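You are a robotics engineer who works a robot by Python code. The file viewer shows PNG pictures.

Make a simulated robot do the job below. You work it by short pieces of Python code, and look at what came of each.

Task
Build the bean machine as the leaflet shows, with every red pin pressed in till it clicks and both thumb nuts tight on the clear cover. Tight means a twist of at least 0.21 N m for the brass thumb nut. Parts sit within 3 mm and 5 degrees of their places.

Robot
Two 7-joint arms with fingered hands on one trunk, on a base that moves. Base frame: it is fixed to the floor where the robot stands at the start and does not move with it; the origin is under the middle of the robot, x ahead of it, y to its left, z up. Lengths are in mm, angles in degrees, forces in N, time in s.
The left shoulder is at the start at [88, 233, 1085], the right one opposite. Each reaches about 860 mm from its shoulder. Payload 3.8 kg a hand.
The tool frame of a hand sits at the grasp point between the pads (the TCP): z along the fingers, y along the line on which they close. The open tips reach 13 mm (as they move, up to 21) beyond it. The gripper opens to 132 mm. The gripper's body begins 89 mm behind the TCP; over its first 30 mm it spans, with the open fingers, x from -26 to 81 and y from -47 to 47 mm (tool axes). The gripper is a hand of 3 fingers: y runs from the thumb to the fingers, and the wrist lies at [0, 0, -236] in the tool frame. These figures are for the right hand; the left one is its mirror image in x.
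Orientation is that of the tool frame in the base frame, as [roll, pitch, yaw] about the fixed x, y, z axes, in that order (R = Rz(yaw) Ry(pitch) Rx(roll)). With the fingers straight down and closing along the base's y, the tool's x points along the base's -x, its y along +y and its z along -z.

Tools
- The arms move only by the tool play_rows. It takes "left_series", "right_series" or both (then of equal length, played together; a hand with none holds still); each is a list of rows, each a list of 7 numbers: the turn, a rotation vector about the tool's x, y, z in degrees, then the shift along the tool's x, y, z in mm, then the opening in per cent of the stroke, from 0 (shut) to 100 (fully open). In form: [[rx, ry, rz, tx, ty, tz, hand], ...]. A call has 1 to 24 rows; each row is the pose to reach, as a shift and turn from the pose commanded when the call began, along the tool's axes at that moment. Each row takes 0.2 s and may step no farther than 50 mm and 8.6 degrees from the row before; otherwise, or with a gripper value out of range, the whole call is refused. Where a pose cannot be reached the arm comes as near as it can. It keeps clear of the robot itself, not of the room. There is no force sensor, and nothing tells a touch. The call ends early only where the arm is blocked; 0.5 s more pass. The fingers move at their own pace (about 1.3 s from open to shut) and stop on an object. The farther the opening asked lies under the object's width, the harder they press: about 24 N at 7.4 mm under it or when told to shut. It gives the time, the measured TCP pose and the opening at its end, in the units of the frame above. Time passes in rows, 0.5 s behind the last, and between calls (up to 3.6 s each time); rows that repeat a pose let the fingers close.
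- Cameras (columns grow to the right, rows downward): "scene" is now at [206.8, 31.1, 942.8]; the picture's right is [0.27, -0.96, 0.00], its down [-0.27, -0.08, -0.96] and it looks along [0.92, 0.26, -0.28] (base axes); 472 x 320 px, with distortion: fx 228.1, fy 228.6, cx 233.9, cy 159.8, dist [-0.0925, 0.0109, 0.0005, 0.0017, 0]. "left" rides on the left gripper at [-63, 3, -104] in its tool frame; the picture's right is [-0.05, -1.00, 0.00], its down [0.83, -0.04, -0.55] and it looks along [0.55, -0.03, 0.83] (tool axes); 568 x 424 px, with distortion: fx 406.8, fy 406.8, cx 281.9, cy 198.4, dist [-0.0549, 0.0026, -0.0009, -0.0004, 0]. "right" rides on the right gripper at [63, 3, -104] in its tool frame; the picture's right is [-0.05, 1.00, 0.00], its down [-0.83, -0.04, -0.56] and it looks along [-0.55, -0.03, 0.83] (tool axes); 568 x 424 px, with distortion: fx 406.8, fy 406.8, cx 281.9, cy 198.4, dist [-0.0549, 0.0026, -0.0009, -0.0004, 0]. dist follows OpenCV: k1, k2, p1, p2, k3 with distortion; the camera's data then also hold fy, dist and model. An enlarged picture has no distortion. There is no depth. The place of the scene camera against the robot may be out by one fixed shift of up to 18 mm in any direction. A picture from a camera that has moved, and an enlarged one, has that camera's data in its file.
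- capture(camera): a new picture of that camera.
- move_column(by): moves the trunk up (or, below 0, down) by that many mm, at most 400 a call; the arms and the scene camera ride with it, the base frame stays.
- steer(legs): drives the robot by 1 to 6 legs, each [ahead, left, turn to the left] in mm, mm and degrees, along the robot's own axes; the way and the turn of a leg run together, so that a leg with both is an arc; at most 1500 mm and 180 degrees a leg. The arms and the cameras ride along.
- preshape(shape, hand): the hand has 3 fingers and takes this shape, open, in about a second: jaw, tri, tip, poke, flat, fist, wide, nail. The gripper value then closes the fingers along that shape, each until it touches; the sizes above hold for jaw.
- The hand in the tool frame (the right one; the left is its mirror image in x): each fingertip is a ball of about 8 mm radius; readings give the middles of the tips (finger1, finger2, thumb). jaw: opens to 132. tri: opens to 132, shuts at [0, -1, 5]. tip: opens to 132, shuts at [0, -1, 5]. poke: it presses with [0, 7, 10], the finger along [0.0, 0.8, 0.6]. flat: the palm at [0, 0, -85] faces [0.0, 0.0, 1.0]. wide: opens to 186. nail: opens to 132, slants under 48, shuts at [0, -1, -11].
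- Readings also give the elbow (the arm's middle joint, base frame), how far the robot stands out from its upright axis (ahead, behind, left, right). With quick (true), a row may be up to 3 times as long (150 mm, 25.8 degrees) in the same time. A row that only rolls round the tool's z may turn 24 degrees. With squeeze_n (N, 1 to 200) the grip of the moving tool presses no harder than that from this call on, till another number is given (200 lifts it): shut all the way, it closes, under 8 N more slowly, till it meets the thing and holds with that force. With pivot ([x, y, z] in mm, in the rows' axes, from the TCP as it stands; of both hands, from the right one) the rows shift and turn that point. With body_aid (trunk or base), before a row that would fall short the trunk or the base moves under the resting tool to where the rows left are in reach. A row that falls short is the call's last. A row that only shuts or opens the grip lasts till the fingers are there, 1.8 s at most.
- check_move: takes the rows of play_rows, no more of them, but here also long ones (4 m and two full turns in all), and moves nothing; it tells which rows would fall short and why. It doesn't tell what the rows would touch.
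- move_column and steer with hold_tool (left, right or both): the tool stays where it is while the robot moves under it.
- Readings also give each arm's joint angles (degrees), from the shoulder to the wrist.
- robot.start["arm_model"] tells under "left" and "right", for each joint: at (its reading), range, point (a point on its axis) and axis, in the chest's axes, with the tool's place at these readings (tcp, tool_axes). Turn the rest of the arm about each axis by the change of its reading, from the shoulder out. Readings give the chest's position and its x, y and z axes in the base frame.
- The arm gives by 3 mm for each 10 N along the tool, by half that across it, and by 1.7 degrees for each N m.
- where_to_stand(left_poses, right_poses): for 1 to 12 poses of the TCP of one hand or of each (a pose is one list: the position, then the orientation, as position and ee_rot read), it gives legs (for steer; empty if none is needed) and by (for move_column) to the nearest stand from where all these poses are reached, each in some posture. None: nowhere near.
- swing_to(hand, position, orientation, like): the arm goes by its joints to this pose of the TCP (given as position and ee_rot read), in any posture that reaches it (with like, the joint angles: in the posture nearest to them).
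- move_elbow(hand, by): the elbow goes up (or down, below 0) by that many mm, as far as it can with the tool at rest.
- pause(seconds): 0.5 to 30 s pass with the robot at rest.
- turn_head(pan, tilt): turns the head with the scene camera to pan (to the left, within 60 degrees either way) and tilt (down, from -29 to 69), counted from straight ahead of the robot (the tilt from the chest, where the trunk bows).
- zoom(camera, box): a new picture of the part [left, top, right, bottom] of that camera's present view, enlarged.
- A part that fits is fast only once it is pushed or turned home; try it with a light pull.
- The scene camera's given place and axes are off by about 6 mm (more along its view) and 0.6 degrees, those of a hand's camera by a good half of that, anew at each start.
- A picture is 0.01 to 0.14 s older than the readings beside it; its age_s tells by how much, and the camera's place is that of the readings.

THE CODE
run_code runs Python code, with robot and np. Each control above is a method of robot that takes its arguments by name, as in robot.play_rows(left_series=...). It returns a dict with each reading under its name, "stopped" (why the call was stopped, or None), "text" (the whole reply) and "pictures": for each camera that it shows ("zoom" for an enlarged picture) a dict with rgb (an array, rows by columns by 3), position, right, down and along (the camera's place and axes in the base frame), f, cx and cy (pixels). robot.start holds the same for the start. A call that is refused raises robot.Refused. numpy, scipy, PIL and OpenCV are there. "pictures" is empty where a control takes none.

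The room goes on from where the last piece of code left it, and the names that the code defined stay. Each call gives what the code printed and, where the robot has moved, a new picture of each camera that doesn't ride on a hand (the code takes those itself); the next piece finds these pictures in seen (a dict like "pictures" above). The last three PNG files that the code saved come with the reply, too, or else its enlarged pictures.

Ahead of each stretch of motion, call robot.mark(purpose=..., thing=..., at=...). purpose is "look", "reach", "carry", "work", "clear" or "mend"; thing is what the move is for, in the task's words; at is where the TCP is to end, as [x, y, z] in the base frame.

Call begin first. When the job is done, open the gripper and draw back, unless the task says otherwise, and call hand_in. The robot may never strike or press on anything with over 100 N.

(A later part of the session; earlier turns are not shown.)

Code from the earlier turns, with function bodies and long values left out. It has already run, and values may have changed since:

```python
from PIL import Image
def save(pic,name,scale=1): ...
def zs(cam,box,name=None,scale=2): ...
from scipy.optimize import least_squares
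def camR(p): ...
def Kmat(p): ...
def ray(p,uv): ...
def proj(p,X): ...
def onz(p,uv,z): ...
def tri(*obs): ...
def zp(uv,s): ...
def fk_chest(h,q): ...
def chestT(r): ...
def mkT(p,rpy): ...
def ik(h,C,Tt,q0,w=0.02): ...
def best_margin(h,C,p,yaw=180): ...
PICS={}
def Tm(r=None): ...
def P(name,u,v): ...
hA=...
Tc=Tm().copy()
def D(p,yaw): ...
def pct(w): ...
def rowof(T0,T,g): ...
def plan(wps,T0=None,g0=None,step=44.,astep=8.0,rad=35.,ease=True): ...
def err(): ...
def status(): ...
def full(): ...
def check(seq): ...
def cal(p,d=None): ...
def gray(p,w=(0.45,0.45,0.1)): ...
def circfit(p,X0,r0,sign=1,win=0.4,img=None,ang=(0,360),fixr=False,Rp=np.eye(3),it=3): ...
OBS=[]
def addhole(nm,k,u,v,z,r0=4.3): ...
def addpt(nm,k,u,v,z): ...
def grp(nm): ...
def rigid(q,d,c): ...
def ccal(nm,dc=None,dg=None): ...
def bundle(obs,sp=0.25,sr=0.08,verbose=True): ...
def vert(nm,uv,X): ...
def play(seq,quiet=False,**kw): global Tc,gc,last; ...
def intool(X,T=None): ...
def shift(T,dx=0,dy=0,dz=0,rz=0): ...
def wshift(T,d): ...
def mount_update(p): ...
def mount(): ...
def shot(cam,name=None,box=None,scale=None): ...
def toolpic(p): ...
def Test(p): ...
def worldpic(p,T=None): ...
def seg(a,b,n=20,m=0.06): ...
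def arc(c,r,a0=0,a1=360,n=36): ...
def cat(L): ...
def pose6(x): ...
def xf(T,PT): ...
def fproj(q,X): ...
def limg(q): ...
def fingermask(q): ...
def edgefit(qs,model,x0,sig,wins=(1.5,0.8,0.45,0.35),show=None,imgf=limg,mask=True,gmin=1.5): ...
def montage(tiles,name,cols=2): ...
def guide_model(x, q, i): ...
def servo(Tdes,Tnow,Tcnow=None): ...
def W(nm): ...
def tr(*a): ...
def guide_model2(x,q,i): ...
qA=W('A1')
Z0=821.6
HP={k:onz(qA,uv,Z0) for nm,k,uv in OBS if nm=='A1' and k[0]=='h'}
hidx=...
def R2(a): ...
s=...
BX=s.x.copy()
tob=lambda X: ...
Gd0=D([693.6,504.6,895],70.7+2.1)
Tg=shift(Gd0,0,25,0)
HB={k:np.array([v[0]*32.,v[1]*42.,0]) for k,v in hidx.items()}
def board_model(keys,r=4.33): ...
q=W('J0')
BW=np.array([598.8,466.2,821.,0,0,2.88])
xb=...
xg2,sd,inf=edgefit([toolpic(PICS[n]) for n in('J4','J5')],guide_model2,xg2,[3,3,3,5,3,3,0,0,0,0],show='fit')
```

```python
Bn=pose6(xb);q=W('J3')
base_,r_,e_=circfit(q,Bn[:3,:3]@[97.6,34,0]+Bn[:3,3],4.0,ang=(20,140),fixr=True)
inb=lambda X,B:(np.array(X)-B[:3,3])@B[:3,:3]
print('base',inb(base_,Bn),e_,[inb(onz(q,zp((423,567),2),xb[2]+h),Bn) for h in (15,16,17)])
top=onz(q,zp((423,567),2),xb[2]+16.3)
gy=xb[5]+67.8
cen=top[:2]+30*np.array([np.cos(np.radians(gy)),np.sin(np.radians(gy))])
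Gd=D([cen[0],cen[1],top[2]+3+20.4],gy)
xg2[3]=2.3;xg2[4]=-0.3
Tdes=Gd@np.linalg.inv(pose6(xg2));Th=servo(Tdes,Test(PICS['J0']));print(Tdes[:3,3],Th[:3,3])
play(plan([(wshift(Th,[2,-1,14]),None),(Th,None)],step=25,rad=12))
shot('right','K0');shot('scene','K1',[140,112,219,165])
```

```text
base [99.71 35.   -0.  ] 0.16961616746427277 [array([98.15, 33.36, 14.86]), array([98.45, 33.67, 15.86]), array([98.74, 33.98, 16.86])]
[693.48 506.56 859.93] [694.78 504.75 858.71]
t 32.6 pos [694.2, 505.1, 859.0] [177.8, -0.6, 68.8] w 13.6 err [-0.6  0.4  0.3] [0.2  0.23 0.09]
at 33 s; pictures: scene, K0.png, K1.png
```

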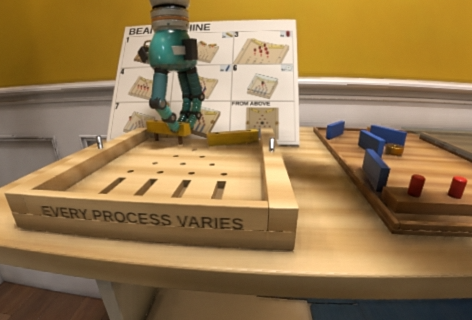

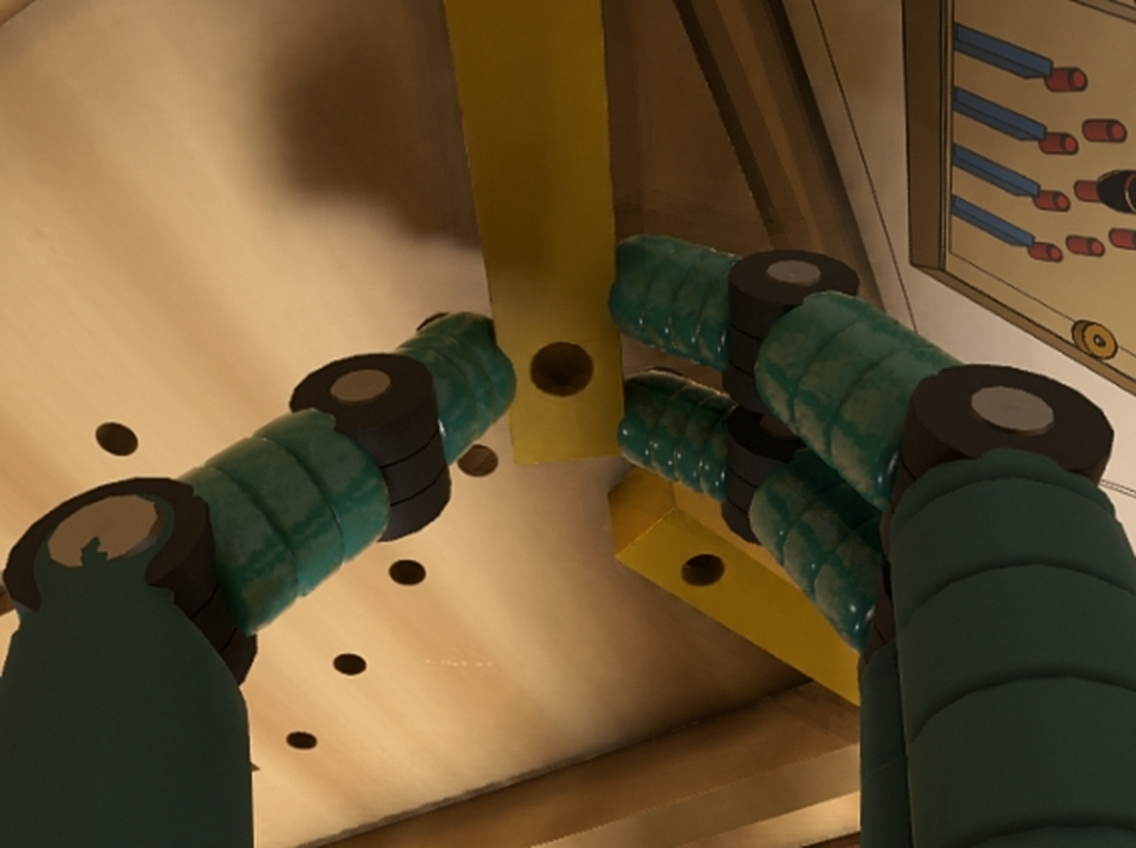

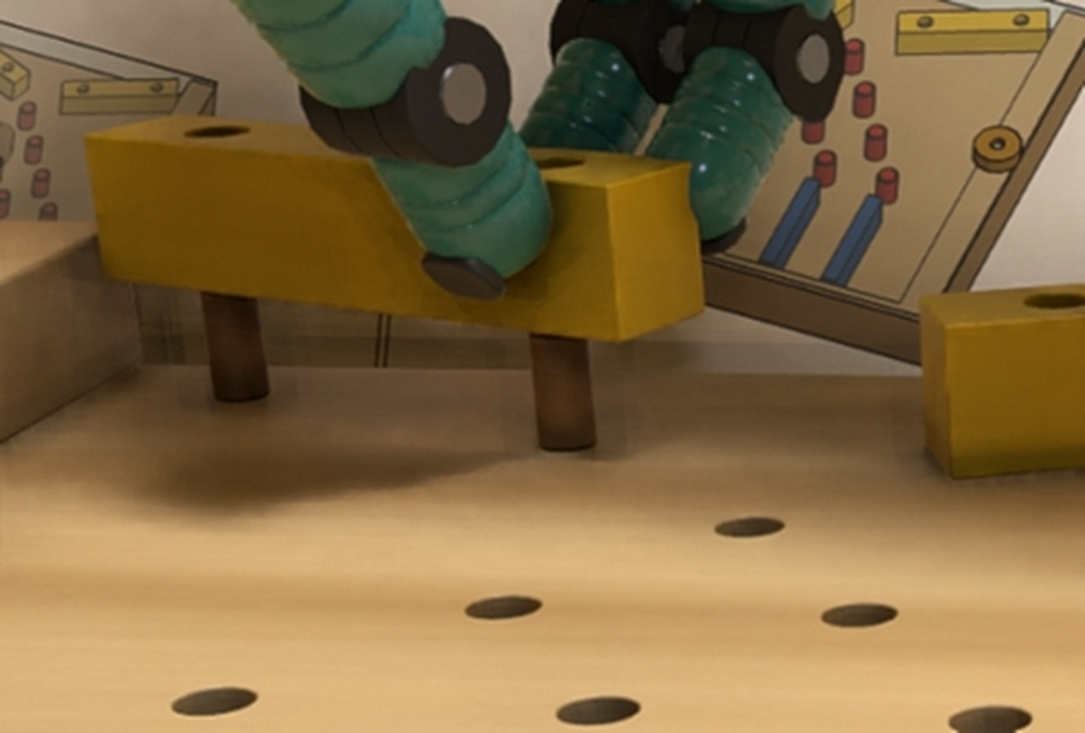

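```python
shot('right','K2',[120,205,280,385])
xb,sd,inf=edgefit([W('K2'),W('K0')],board_model(['h2L','h0','h1R','h2R','h3R']),BW+[-1,0.5,0,0,0,0],[3,3,3,.15,.15,.5],wins=(3,1.5,.8,.4),show='fitb');print(xb,sd,inf)
Bn=pose6(xb);T=Test(PICS['K0']);G=np.linalg.inv(Bn)@T@pose6(xg2)
print(T[:3,3]);print('holes bottom in board',[(G@[x,0,20.4,1])[:3] for x in(-30,30)])
# scene: locate board, dowels and guide
def cyl_sil(c0,c1,r,o,n=12,m=0.1):
    c0=np.array(c0,float);c1=np.array(c1,float);a=(c1-c0)/np.linalg.norm(c1-c0);v=o-c0;v=v-a*(v@a);d=np.linalg.norm(v);v/=d;u=np.cross(a,v)
    out=[]
    for s in(-1,1):
        off=r*(v*r/d+s*u*np.sqrt(1-(r/d)**2));out.append(seg(c0+off,c1+off,n,m))
    return cat(out)
qs_=ccal('K1')
xs,sd,inf=edgefit([qs_],board_model(['h0','h1R','h1L','h2R','h2M','h2L']),BW,[3,3,3,.2,.2,.5],wins=(3,1.5,.8,.4),mask=False);print(xs,sd,inf)
Bs=pose6(xs)
def gm3(x,q,i):
    L,W_,H,r=46.85,8.92,20.4,4.55
    E=[seg((-L,-W_,0),(L,-W_,0),40),seg((-L,-W_,H),(L,-W_,H),40),seg((-L,-W_,0),(-L,W_,0),10),seg((-L,-W_,H),(-L,W_,H),10),seg((-L,-W_,0),(-L,-W_,H),12),seg((-L,W_,0),(-L,W_,H),12),seg((L,-W_,0),(L,-W_,H),12),arc((30,0,0),r,n=20)]
    return xf(Bs@G@pose6(x),cat(E))
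xx,sd,inf=edgefit([qs_],gm3,np.zeros(6),[1,1,2,3,1,.5],show='fit');print(xx,sd,inf)
G2=G@pose6(xx);print('scene: holes bottom',[(G2@[x,0,20.4,1])[:3] for x in(-30,30)])
for d0 in [(98.3,34),(120.9,89.5)]:
    m=lambda x,q,i: cyl_sil((Bs@[x[0],x[1],1,1])[:3],(Bs@[x[0],x[1],13,1])[:3],x[2],q['position'])
    print(edgefit([qs_],m,[*d0,3.95],[0,2,.3],mask=False))
```

```text
[596.19 466.78 822.06   0.22  -0.11   2.92] [0.13 0.15 0.19 0.08 0.09 0.05] (200, 0.046)
[695.06 505.74 859.41]
holes bottom in board [array([100.49,  33.54,  18.37]), array([123.19,  89.08,  18.33])]
[599.91 466.82 821.65   0.03   0.21   2.75] [0.47 0.18 0.19 0.07 0.08 0.13] (127, 0.09)
[-0.42 -0.73  0.48 -0.13 -0.33  0.3 ] [0.59 0.61 0.18 0.39 0.11 0.14] (122, 0.083)
scene: holes bottom [array([99.5 , 33.36, 18.06]), array([122.5 ,  88.78,  17.67])]
(array([98.3 , 34.09,  3.81]), array([0.  , 0.06, 0.05]), (24, 0.038))
(array([120.9 ,  89.77,   3.73]), array([0.  , 0.07, 0.06]), (24, 0.07))
at 33 s; pictures: K2.png, fitb.png, fit.png
```

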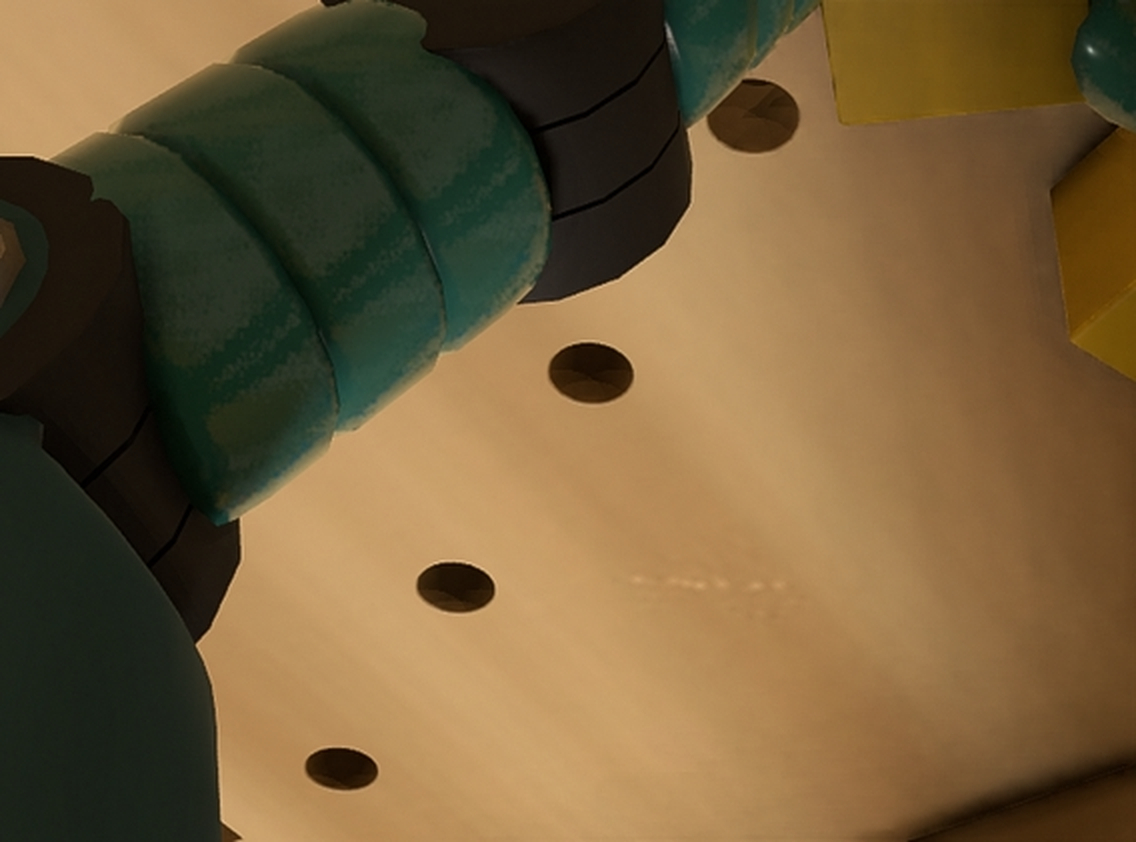

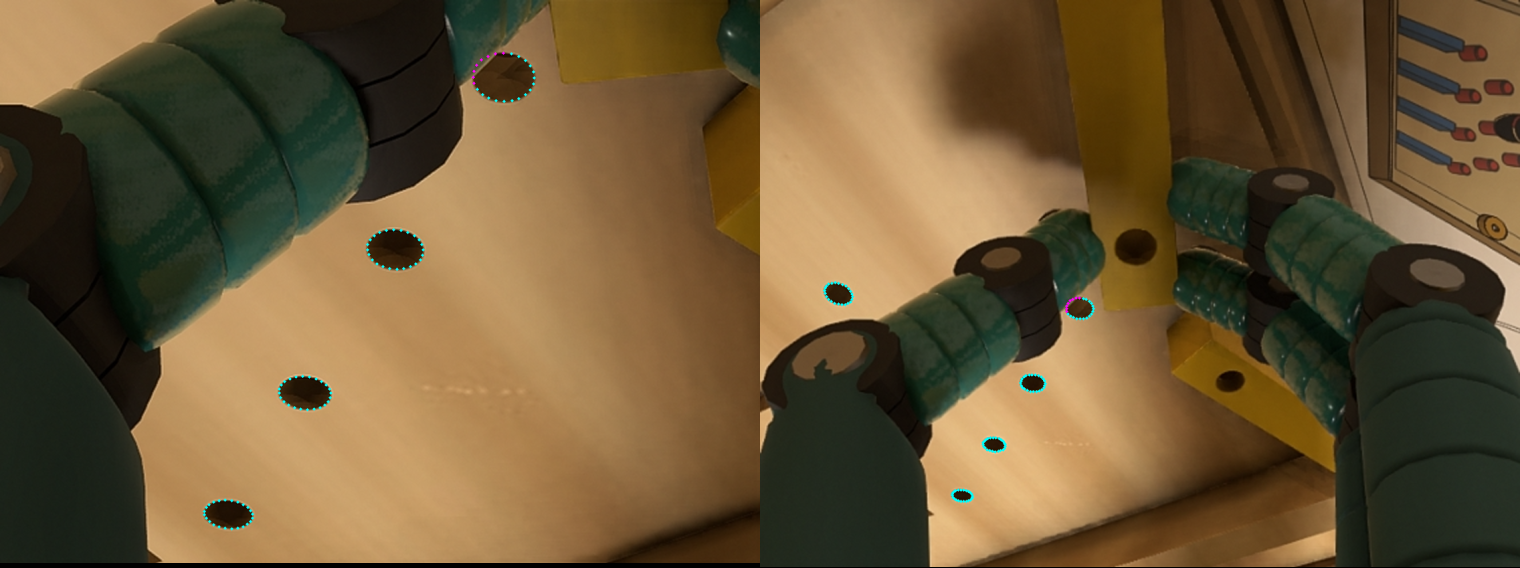

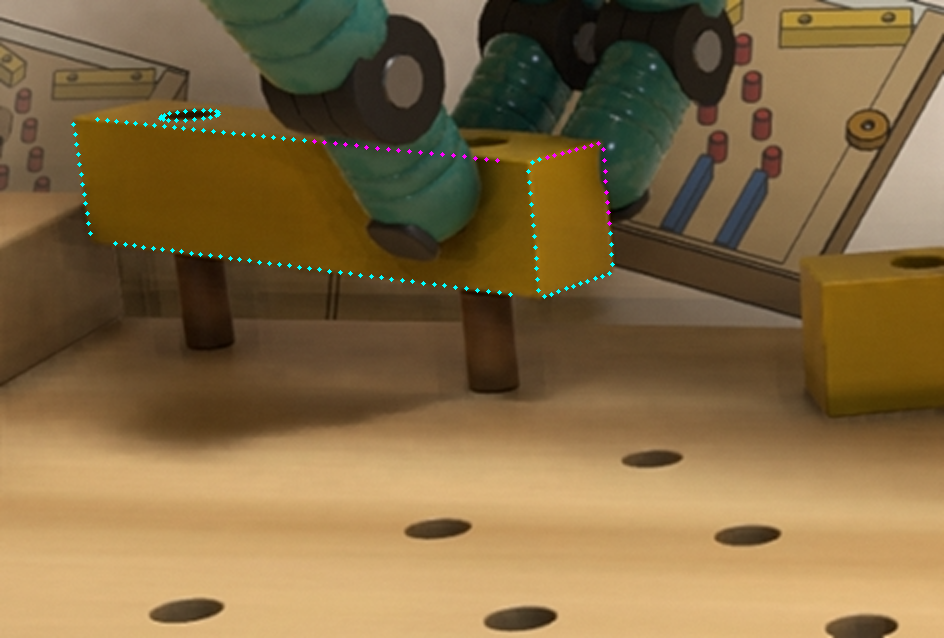

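```python
def locate(names,keys,x0=None,show=None):
    x0=BW+[-1.5,0.5,0.6,0,0,0] if x0 is None else x0
    xb,sd,inf=edgefit([W(n) for n in names],board_model(keys),x0,[3,3,3,.15,.15,.5],wins=(3,1.5,.8,.4),show=show)
    return xb,sd,inf
play([(wshift(Tc,[-2.2,0.4,0]),0.)])
shot('right','K3');shot('right','K4',[120,205,280,385])
xb,sd,inf=locate(['K3','K4'],['h2L','h0','h1R','h2R','h3R']);print(xb,inf)
Bn=pose6(xb);T=Test(PICS['K3']);G=np.linalg.inv(Bn)@T@pose6(xg2)
print(T[:3,3]);print('holes bottom in board',[(G@[x,0,20.4,1])[:3] for x in(-30,30)])
```

```text
t 33.0 pos [693.3, 507.4, 859.4] [177.8, -0.7, 68.9] w 13.6 err [0.7 2.3 0.7] [0.29 0.19 0.19]
[596.98 466.88 821.8    0.21  -0.15   2.89] (214, 0.052)
[693.51 506.88 859.48]
holes bottom in board [array([98.21, 34.78, 18.65]), array([120.85,  90.35,  18.67])]
at 33 s; pictures: scene, K3.png, K4.png
```

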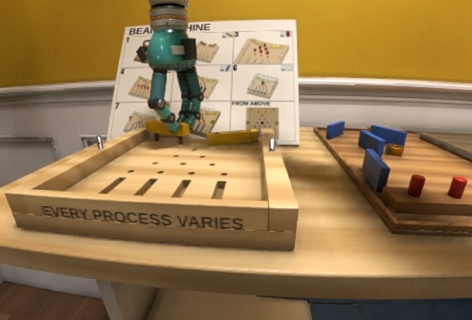

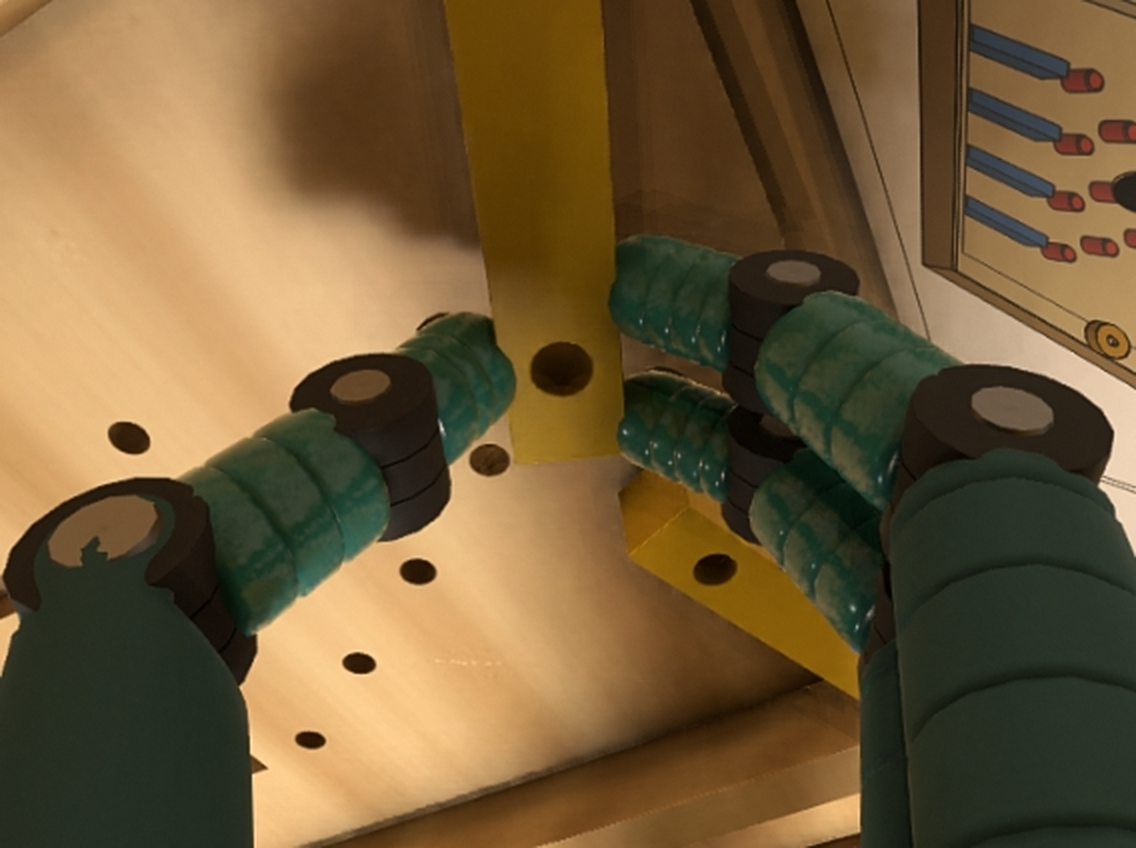

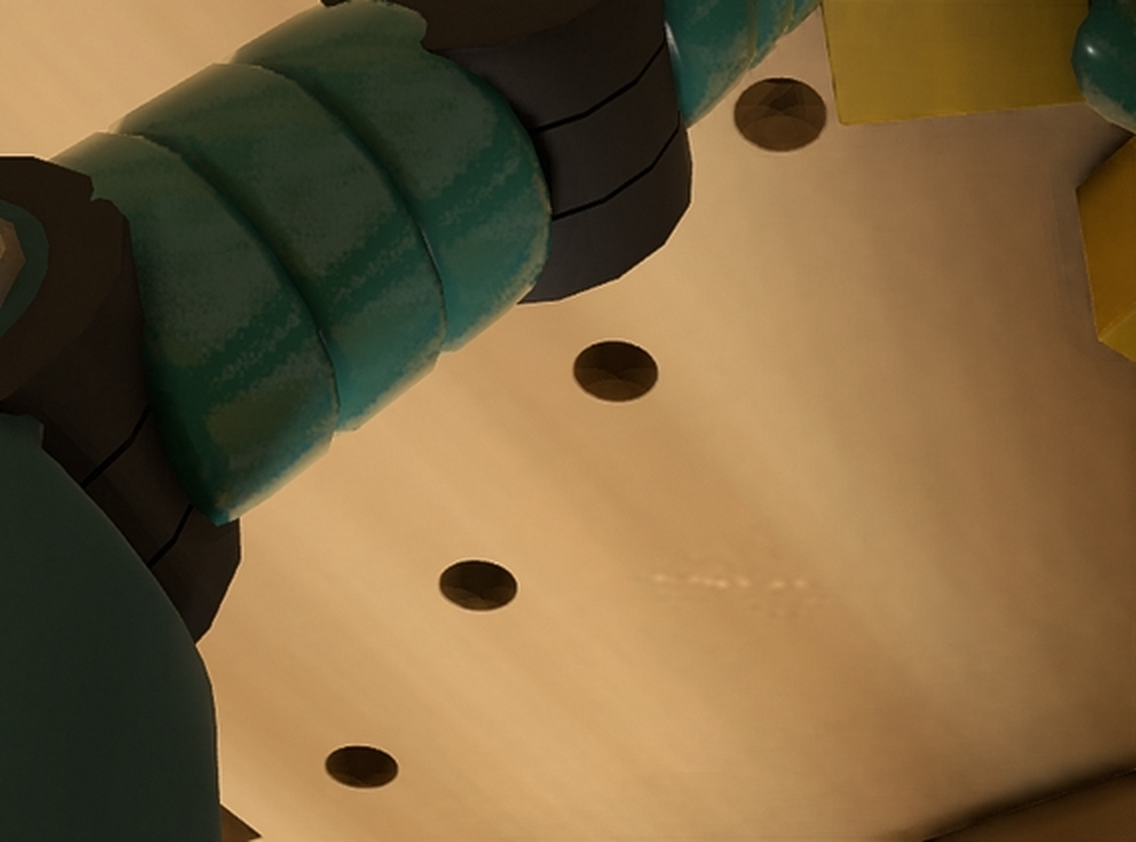

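```python
Th=wshift(Tc,[0,-0.4,0])
play([(wshift(Th,[0,0,-dz]),0.) for dz in (1.5,4,7,10)])
e,_=err();ze=Test(shot('right','K5'))[2,3]-Tc[2,3];print(ze)
if ze<3:
    robot.mark(purpose='work',thing='press the yellow guide home',at=[693,505,841])
    play([(wshift(Th,[0,0,-dz]),0.) for dz in (14,18,21,22)])
shot('scene','K6',[140,112,219,165])
```

```text
t 34.2 pos [693.3, 506.2, 849.8] [177.8, -0.7, 68.9] w 13.6 err [0.7 1.5 1.1] [0.29 0.19 0.19]
0.6640386928460202
t 35.2 pos [693.8, 506.1, 840.6] [177.8, -0.8, 68.7] w 13.7 err [1.2 1.4 3.9] [ 0.39  0.15 -0.01]
at 35 s; pictures: scene, K5.png, K6.png
```

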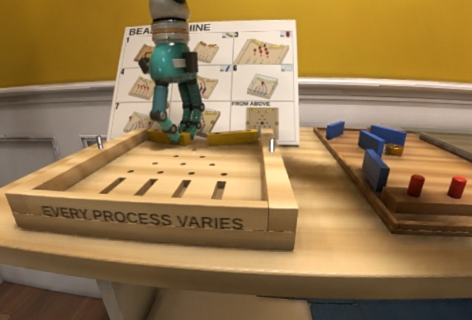

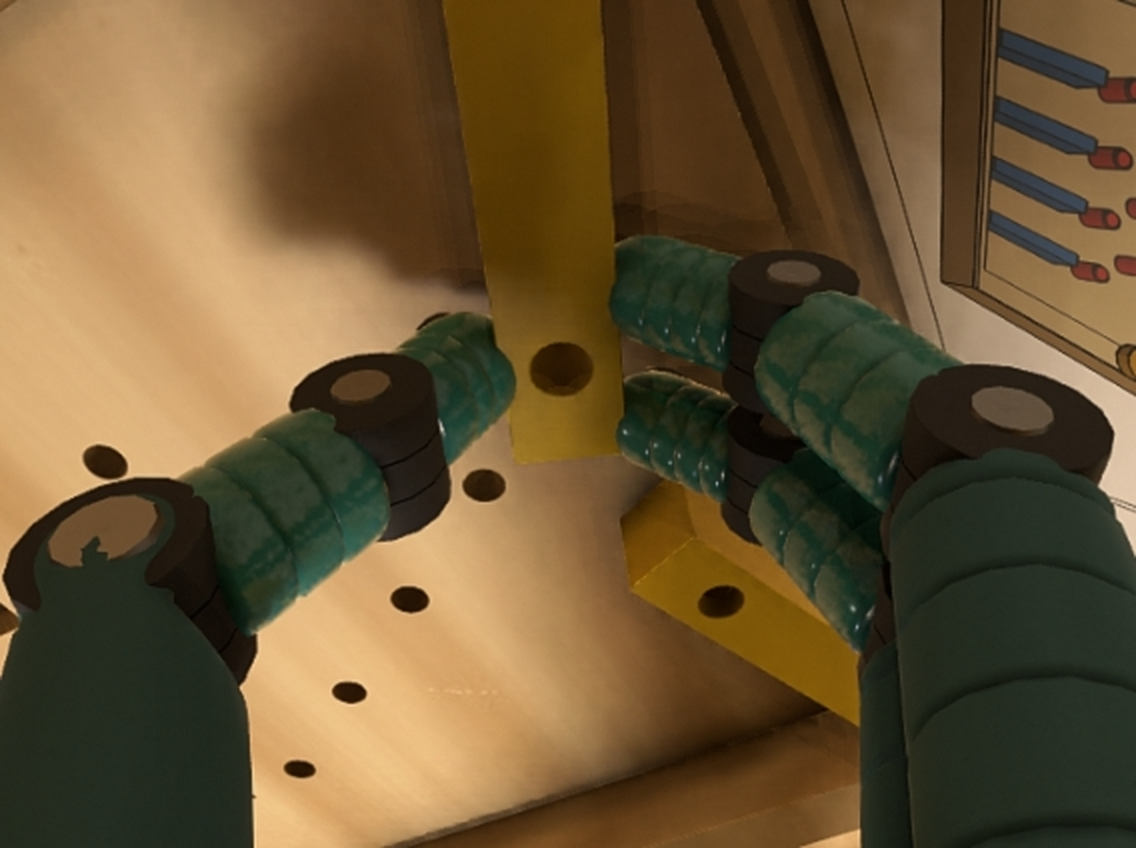

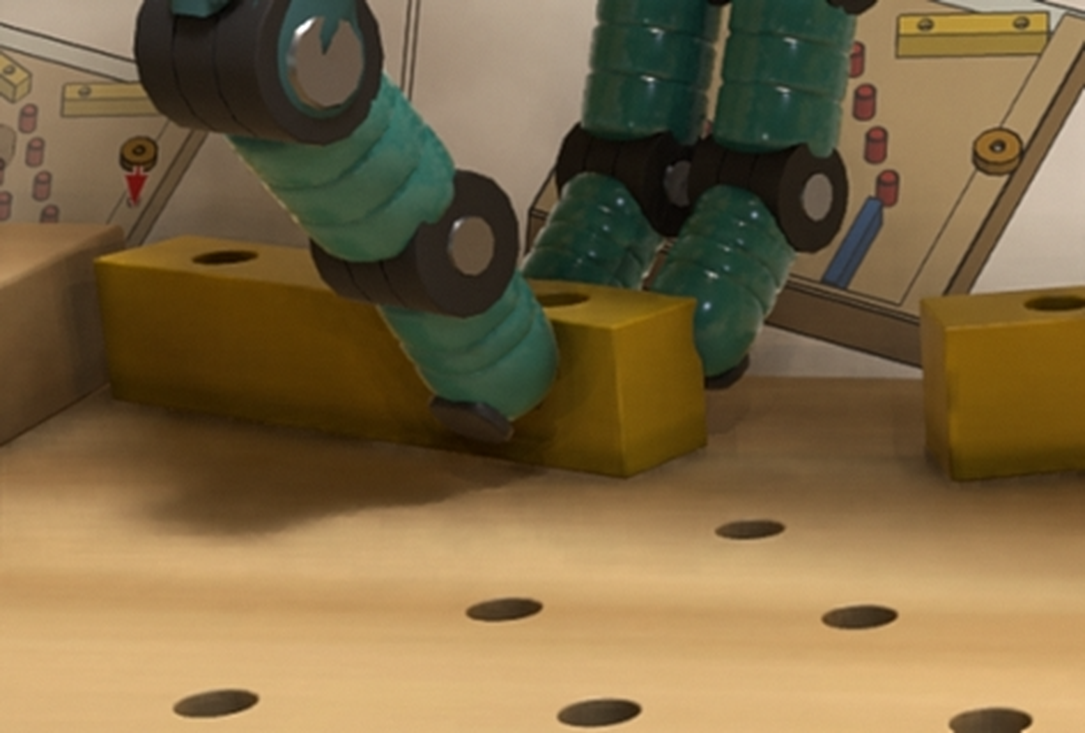

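```python
robot.mark(purpose='clear',thing='yellow guide (second), seated',at=[680,490,900])
play([(wshift(Tc,[0,0,2.5]),0.)],quiet=True)
play([(Tc,pct(30))])
play(plan([(D([692,503,880],69),None),(D([640,430,910],85),pct(70))],rad=25))
shot('right','L0');shot('scene','L1',[130,115,290,180])
r=robot.preshape(shape='tri',hand='right');last=r;gc=100.;status();full()
robot.mark(purpose='reach',thing='red pin 1 in the rack',at=[540,192,840])
seq=plan([(D([575,260,910],215),pct(45)),(D([540,192,872],272),pct(30))],astep=21,rad=40)
print(len(seq))
try:
    play(seq)
except robot.Refused as ex:
    print('refused',ex)
full()
shot('right','M0')
```

```text
t 36.9 pos [691.8, 506.2, 839.2] [177.8, -0.7, 68.8] w 29.8 err [-0.8  1.5 -0. ] [0.29 0.19 0.09]
t 38.4 pos [638.4, 429.4, 910.1] [-179.8, -0.2, 84.7] w 68.6 err [-1.6 -0.6  0.1] [ 0.22  0.18 -0.3 ]
t 39.3 pos [638.4, 429.7, 910.2] [-179.7, -0.1, 84.7] w 131.1 err [-1.6 -0.3  0.2] [ 0.13  0.29 -0.3 ]
 tips [[11.4, 73.2, 6.6], [-11.5, 72.4, 6.2], [0.2, -74.4, 5.1]] q [118.3, 46.4, -74.2, 86.2, 97.8, -92.8, 91.5] chest [146.3, 311.5, 1072.5] base [108.6, 298.2, 19.9]
10
refused row 1 steps farther than a row can; nothing moved
 tips [[11.4, 73.2, 6.6], [-11.5, 72.4, 6.2], [0.2, -74.4, 5.1]] q [118.3, 46.4, -74.2, 86.2, 97.8, -92.8, 91.5] chest [146.3, 311.5, 1072.5] base [108.6, 298.2, 19.9]
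at 39 s; pictures: scene, L0.png, L1.png, M0.png
```

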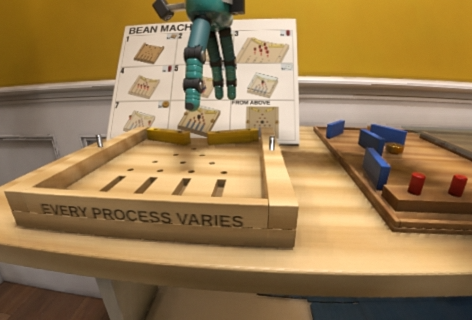

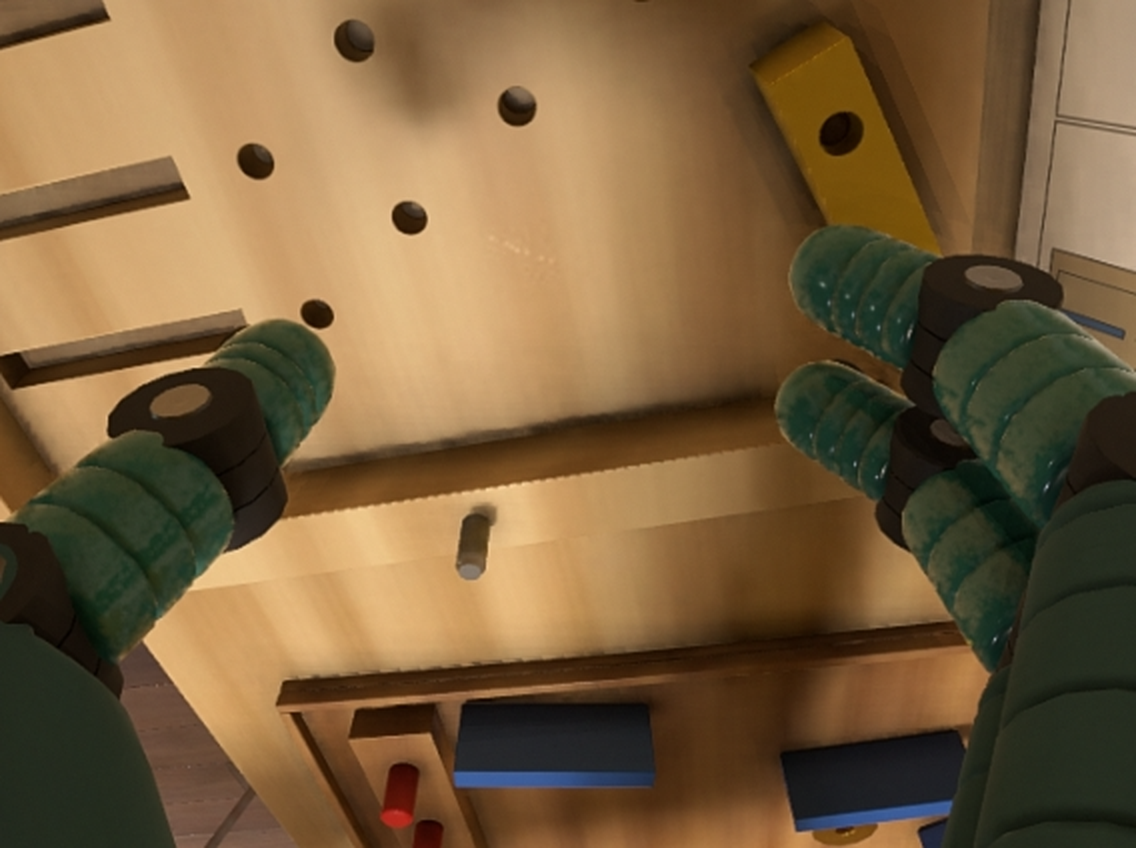

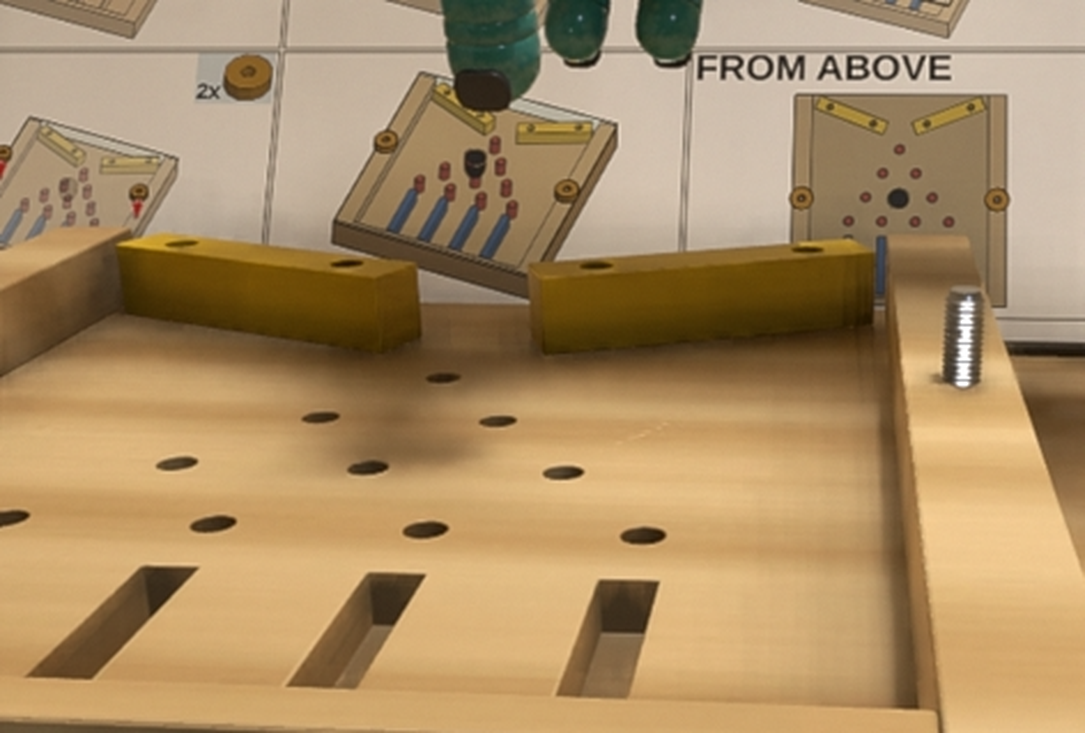

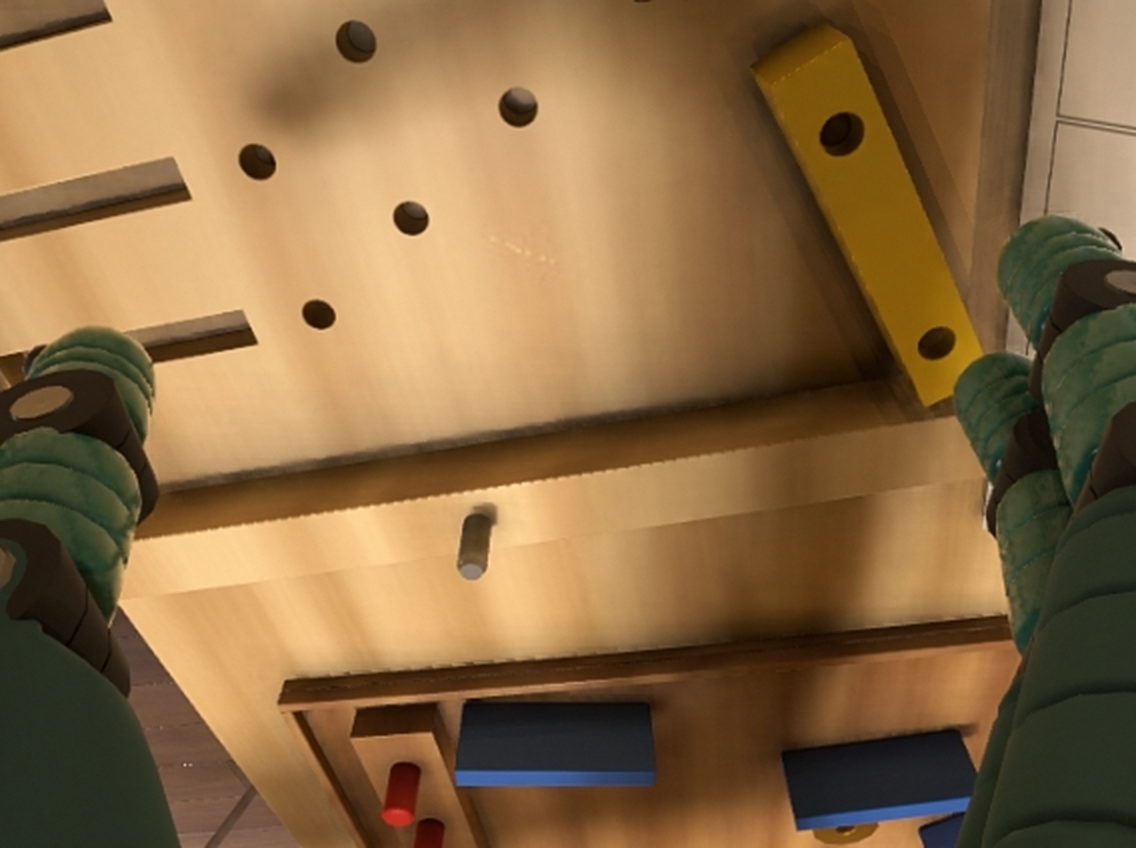

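```python
shot('right','M1',[0,0,290,215])
xb,sd,inf=locate(['M0','M1'],['h2M','h1R','h3MR','h2R','h3R']);print(xb,inf)
BFITS=[('M0',xb)]
Bn=pose6(xb);q=W('L0')
for uv in [(0,355),(15,388),(242,310),(171,157),(190,198)]: print(inb(onz(q,zp(uv,2),xb[2]),Bn))
seq=plan([(D([565,250,905],200),pct(45)),(D([539,190,872],245),pct(30))],astep=8.4,rad=40)
print(len(seq));play(seq);full()
shot('right','M2');shot('right','M3',[200,70,400,220])
```

```text
[597.03 465.9  822.4    0.06   0.     2.78] (240, 0.066)
[-125.13  -57.24    0.06]
[-127.03  -68.07    0.07]
[-51.45 -57.71   0.06]
[-51.87 -15.72   0.02]
[-51.74 -26.16   0.03]
21
t 44.0 pos [539.1, 190.9, 872.5] [180.0, 0.2, -115.0] w 28.3 err [0.1 0.9 0.5] [ 0.18 -0.08 -0.  ]
 tips [[11.6, 23.1, 4.6], [-12.6, 23.1, 6.0], [0.1, -24.2, 4.5]] q [97.6, 91.5, -62.7, 136.9, 99.1, -85.5, -65.2] chest [147.9, 312.1, 1073.0] base [108.6, 298.2, 19.9]
at 44 s; pictures: scene, M1.png, M2.png, M3.png
```

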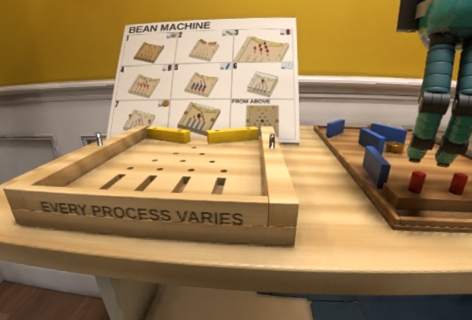

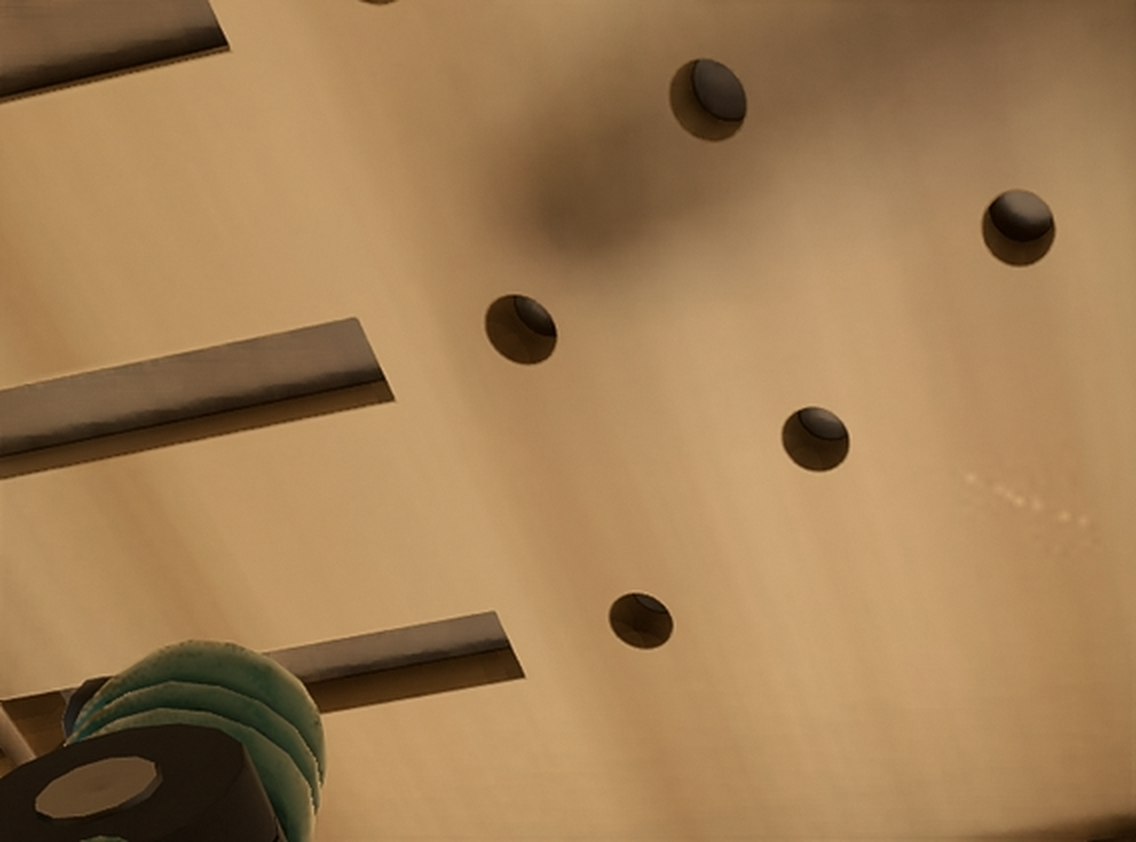

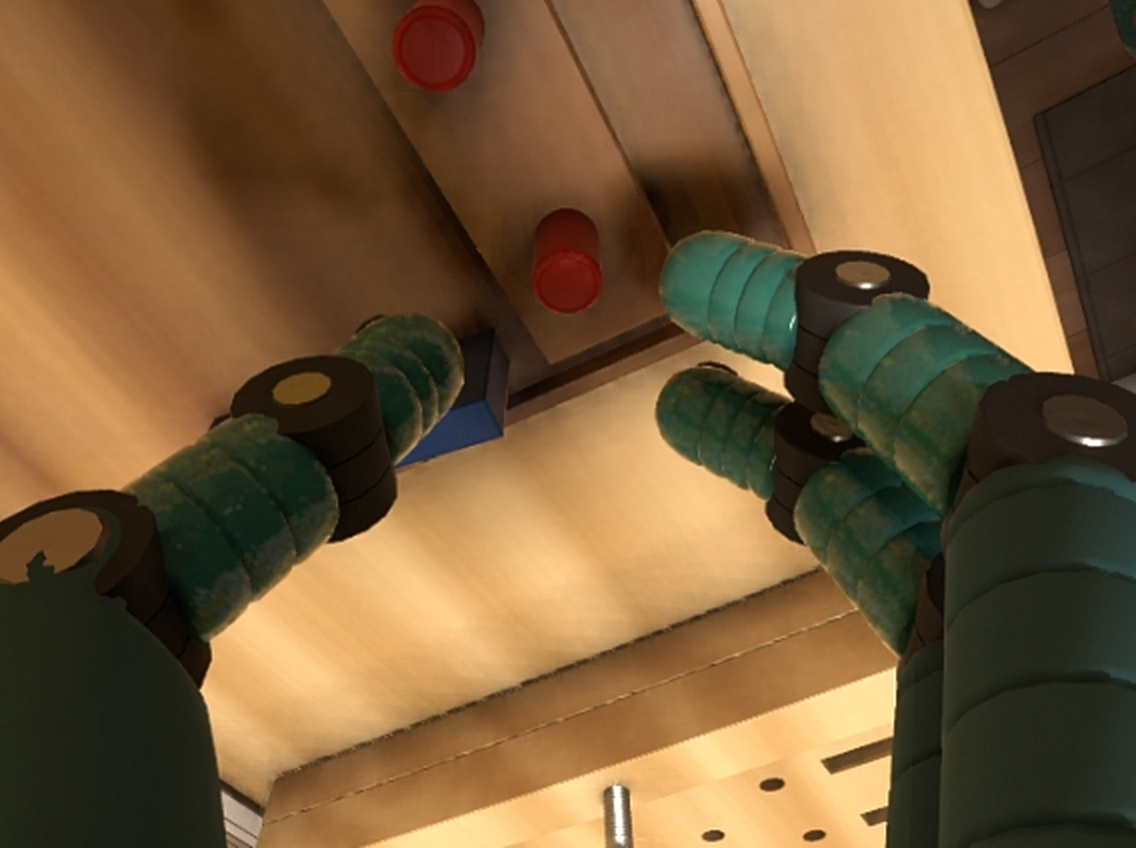

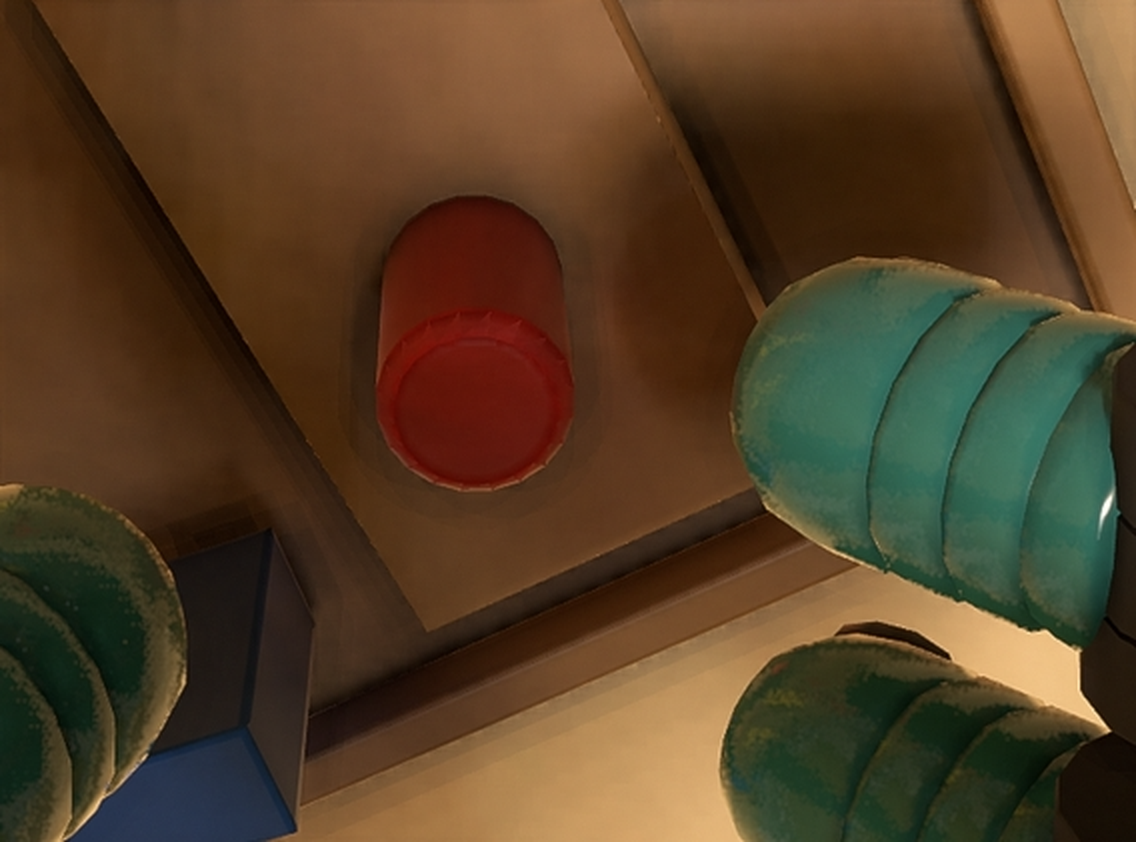

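```python
def redimg(q):
    im=q['rgb'].astype(float)+6
    return np.clip((np.log(im[...,0]/im[...,1])-0.3)*110,0,130)[...,None]
PR,PH=7.0,19.0
def pin_edges(T,o,r,H,stem=None):
    """T: origin at the shoulder, z down the stem"""
    ol=T[:3,:3].T@(o-T[:3,3]);a=np.degrees(np.arctan2(ol[1],ol[0]));h=np.degrees(np.arccos(min(1,r/np.hypot(ol[0],ol[1]))))
    E=[arc((0,0,0),r,a-h+4,a+h-4,30),arc((0,0,-H),r,a+h+4,a+360-h-4,40),cyl_sil((0,0,0),(0,0,-H),r,ol,16,0.04)]
    if stem:
        rs,Ls=stem;h=np.degrees(np.arccos(min(1,rs/np.hypot(ol[0],ol[1]))))
        E+=[arc((0,0,Ls),rs,a-h+15,a+h-15,16)]
    return xf(T,cat(E))
FLIP=np.diag([1.,-1,-1,1])
def pin_world(x,q,i): return pin_edges(pose6(x)@FLIP,q['position'],x[6],x[7])
xp,sd,inf=edgefit([W('M3')],pin_world,[537.5,191.7,823,0,0,0,7,19],[3,3,0,0,0,0,.5,2],wins=(3,1.5,.8,.4),imgf=redimg,show='fit');print(xp,sd,inf)
T=Test(PICS['M3']);print(T[:3,3],intool(xp[:3],T))
x2,sd,inf=edgefit([W('M2')],pin_world,[537,147,823,0,0,0,7,19],[3,3,0,0,0,0,.5,2],wins=(3,1.5,.8,.4),imgf=redimg);print(x2,sd,inf)
x2,sd,inf=edgefit([W('H2')],pin_world,[537,102,823,0,0,0,7,19],[3,3,0,0,0,0,.5,2],wins=(3,1.5,.8,.4),imgf=redimg);print(x2,sd,inf)
x2,sd,inf=edgefit([W('H0')],pin_world,[537,102,823,0,0,0,7,19],[3,3,0,0,0,0,.5,2],wins=(3,1.5,.8,.4),imgf=redimg);print(x2,sd,inf)
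```

```text
[539.76 191.74 823.     0.     0.     0.     6.33  19.39] [0.04 0.06 0.   0.   0.   0.   0.04 0.23] (102, 0.042)
[539.76 189.68 872.53] [-1.73  0.8  49.53]
[539.51 146.91 823.     0.     0.     0.     6.34  18.86] [0.17 0.09 0.   0.   0.   0.   0.08 0.95] (70, 0.039)
[537.97 100.62 823.     0.     0.     0.     6.29  19.49] [0.06 0.06 0.   0.   0.   0.   0.04 0.18] (102, 0.029)
[537.73 100.55 823.     0.     0.     0.     6.24  19.52] [0.07 0.08 0.   0.   0.   0.   0.05 0.3 ] (102, 0.023)
at 44 s; pictures: fit.png
```

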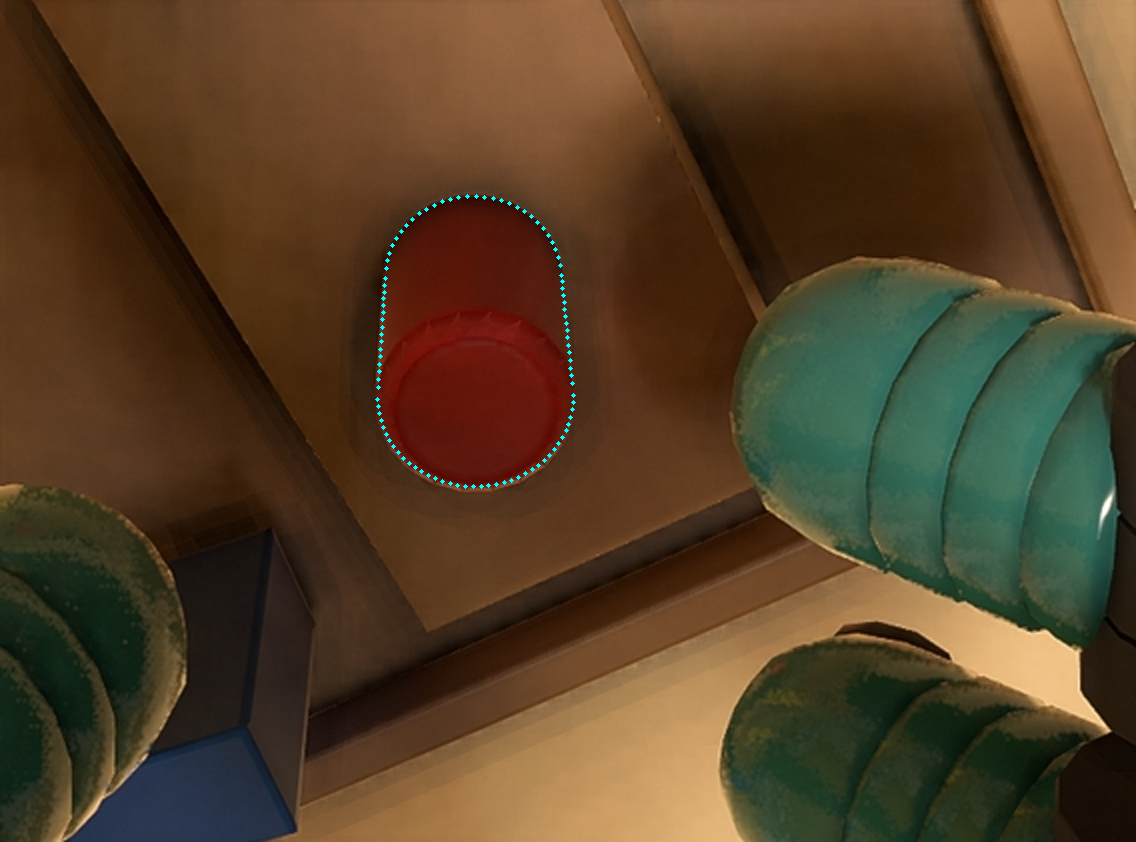

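```python
PR,PH=6.3,19.4
pt=intool(xp[:3],T)
T1=shift(Tc,pt[0]+1.6,pt[1]-2.8,0);dz=pt[2]-16.5
play([(wshift(T1,[0,0,-dz*f]),pct(20)) for f in (0.25,0.6,0.88,1.0)])
shot('right','N0',[200,110,380,245])
def pin_in_rack(nm,X0):
    x,sd,inf=edgefit([W(nm)],pin_world,[X0[0],X0[1],823,0,0,0,PR,PH],[3,3,0,0,0,0,0,0],wins=(3,1.5,.8,.4),imgf=redimg)
    return x[:3],intool(x[:3],Test(PICS[nm])),inf
print(pin_in_rack('N0',xp))
play([(Tc,0.)],squeeze_n=14);full()
shot('right','N1',[200,110,380,245]);shot('scene','N2',[380,135,459,200])
```

```text
t 45.2 pos [540.9, 190.6, 838.2] [180.0, 0.2, -115.1] w 20.6 err [ 0.   1.3 -0.8] [ 0.18 -0.08 -0.1 ]
(array([539.87, 192.35, 823.  ]), array([-1.72,  2.27, 15.67]), (98, 0.072))
t 46.7 pos [541.2, 190.3, 838.3] [180.0, 0.2, -115.1] w 1.4 err [ 0.3  1.  -0.7] [ 0.18 -0.08 -0.1 ]
 tips [[12.1, 3.3, 3.3], [-11.7, 3.1, 3.0], [-0.2, -5.2, 1.0]] q [93.3, 89.9, -64.9, 137.0, 93.1, -82.4, -64.5] chest [148.0, 312.0, 1073.0] base [108.6, 298.2, 19.9]
at 47 s; pictures: scene, N0.png, N1.png, N2.png
```

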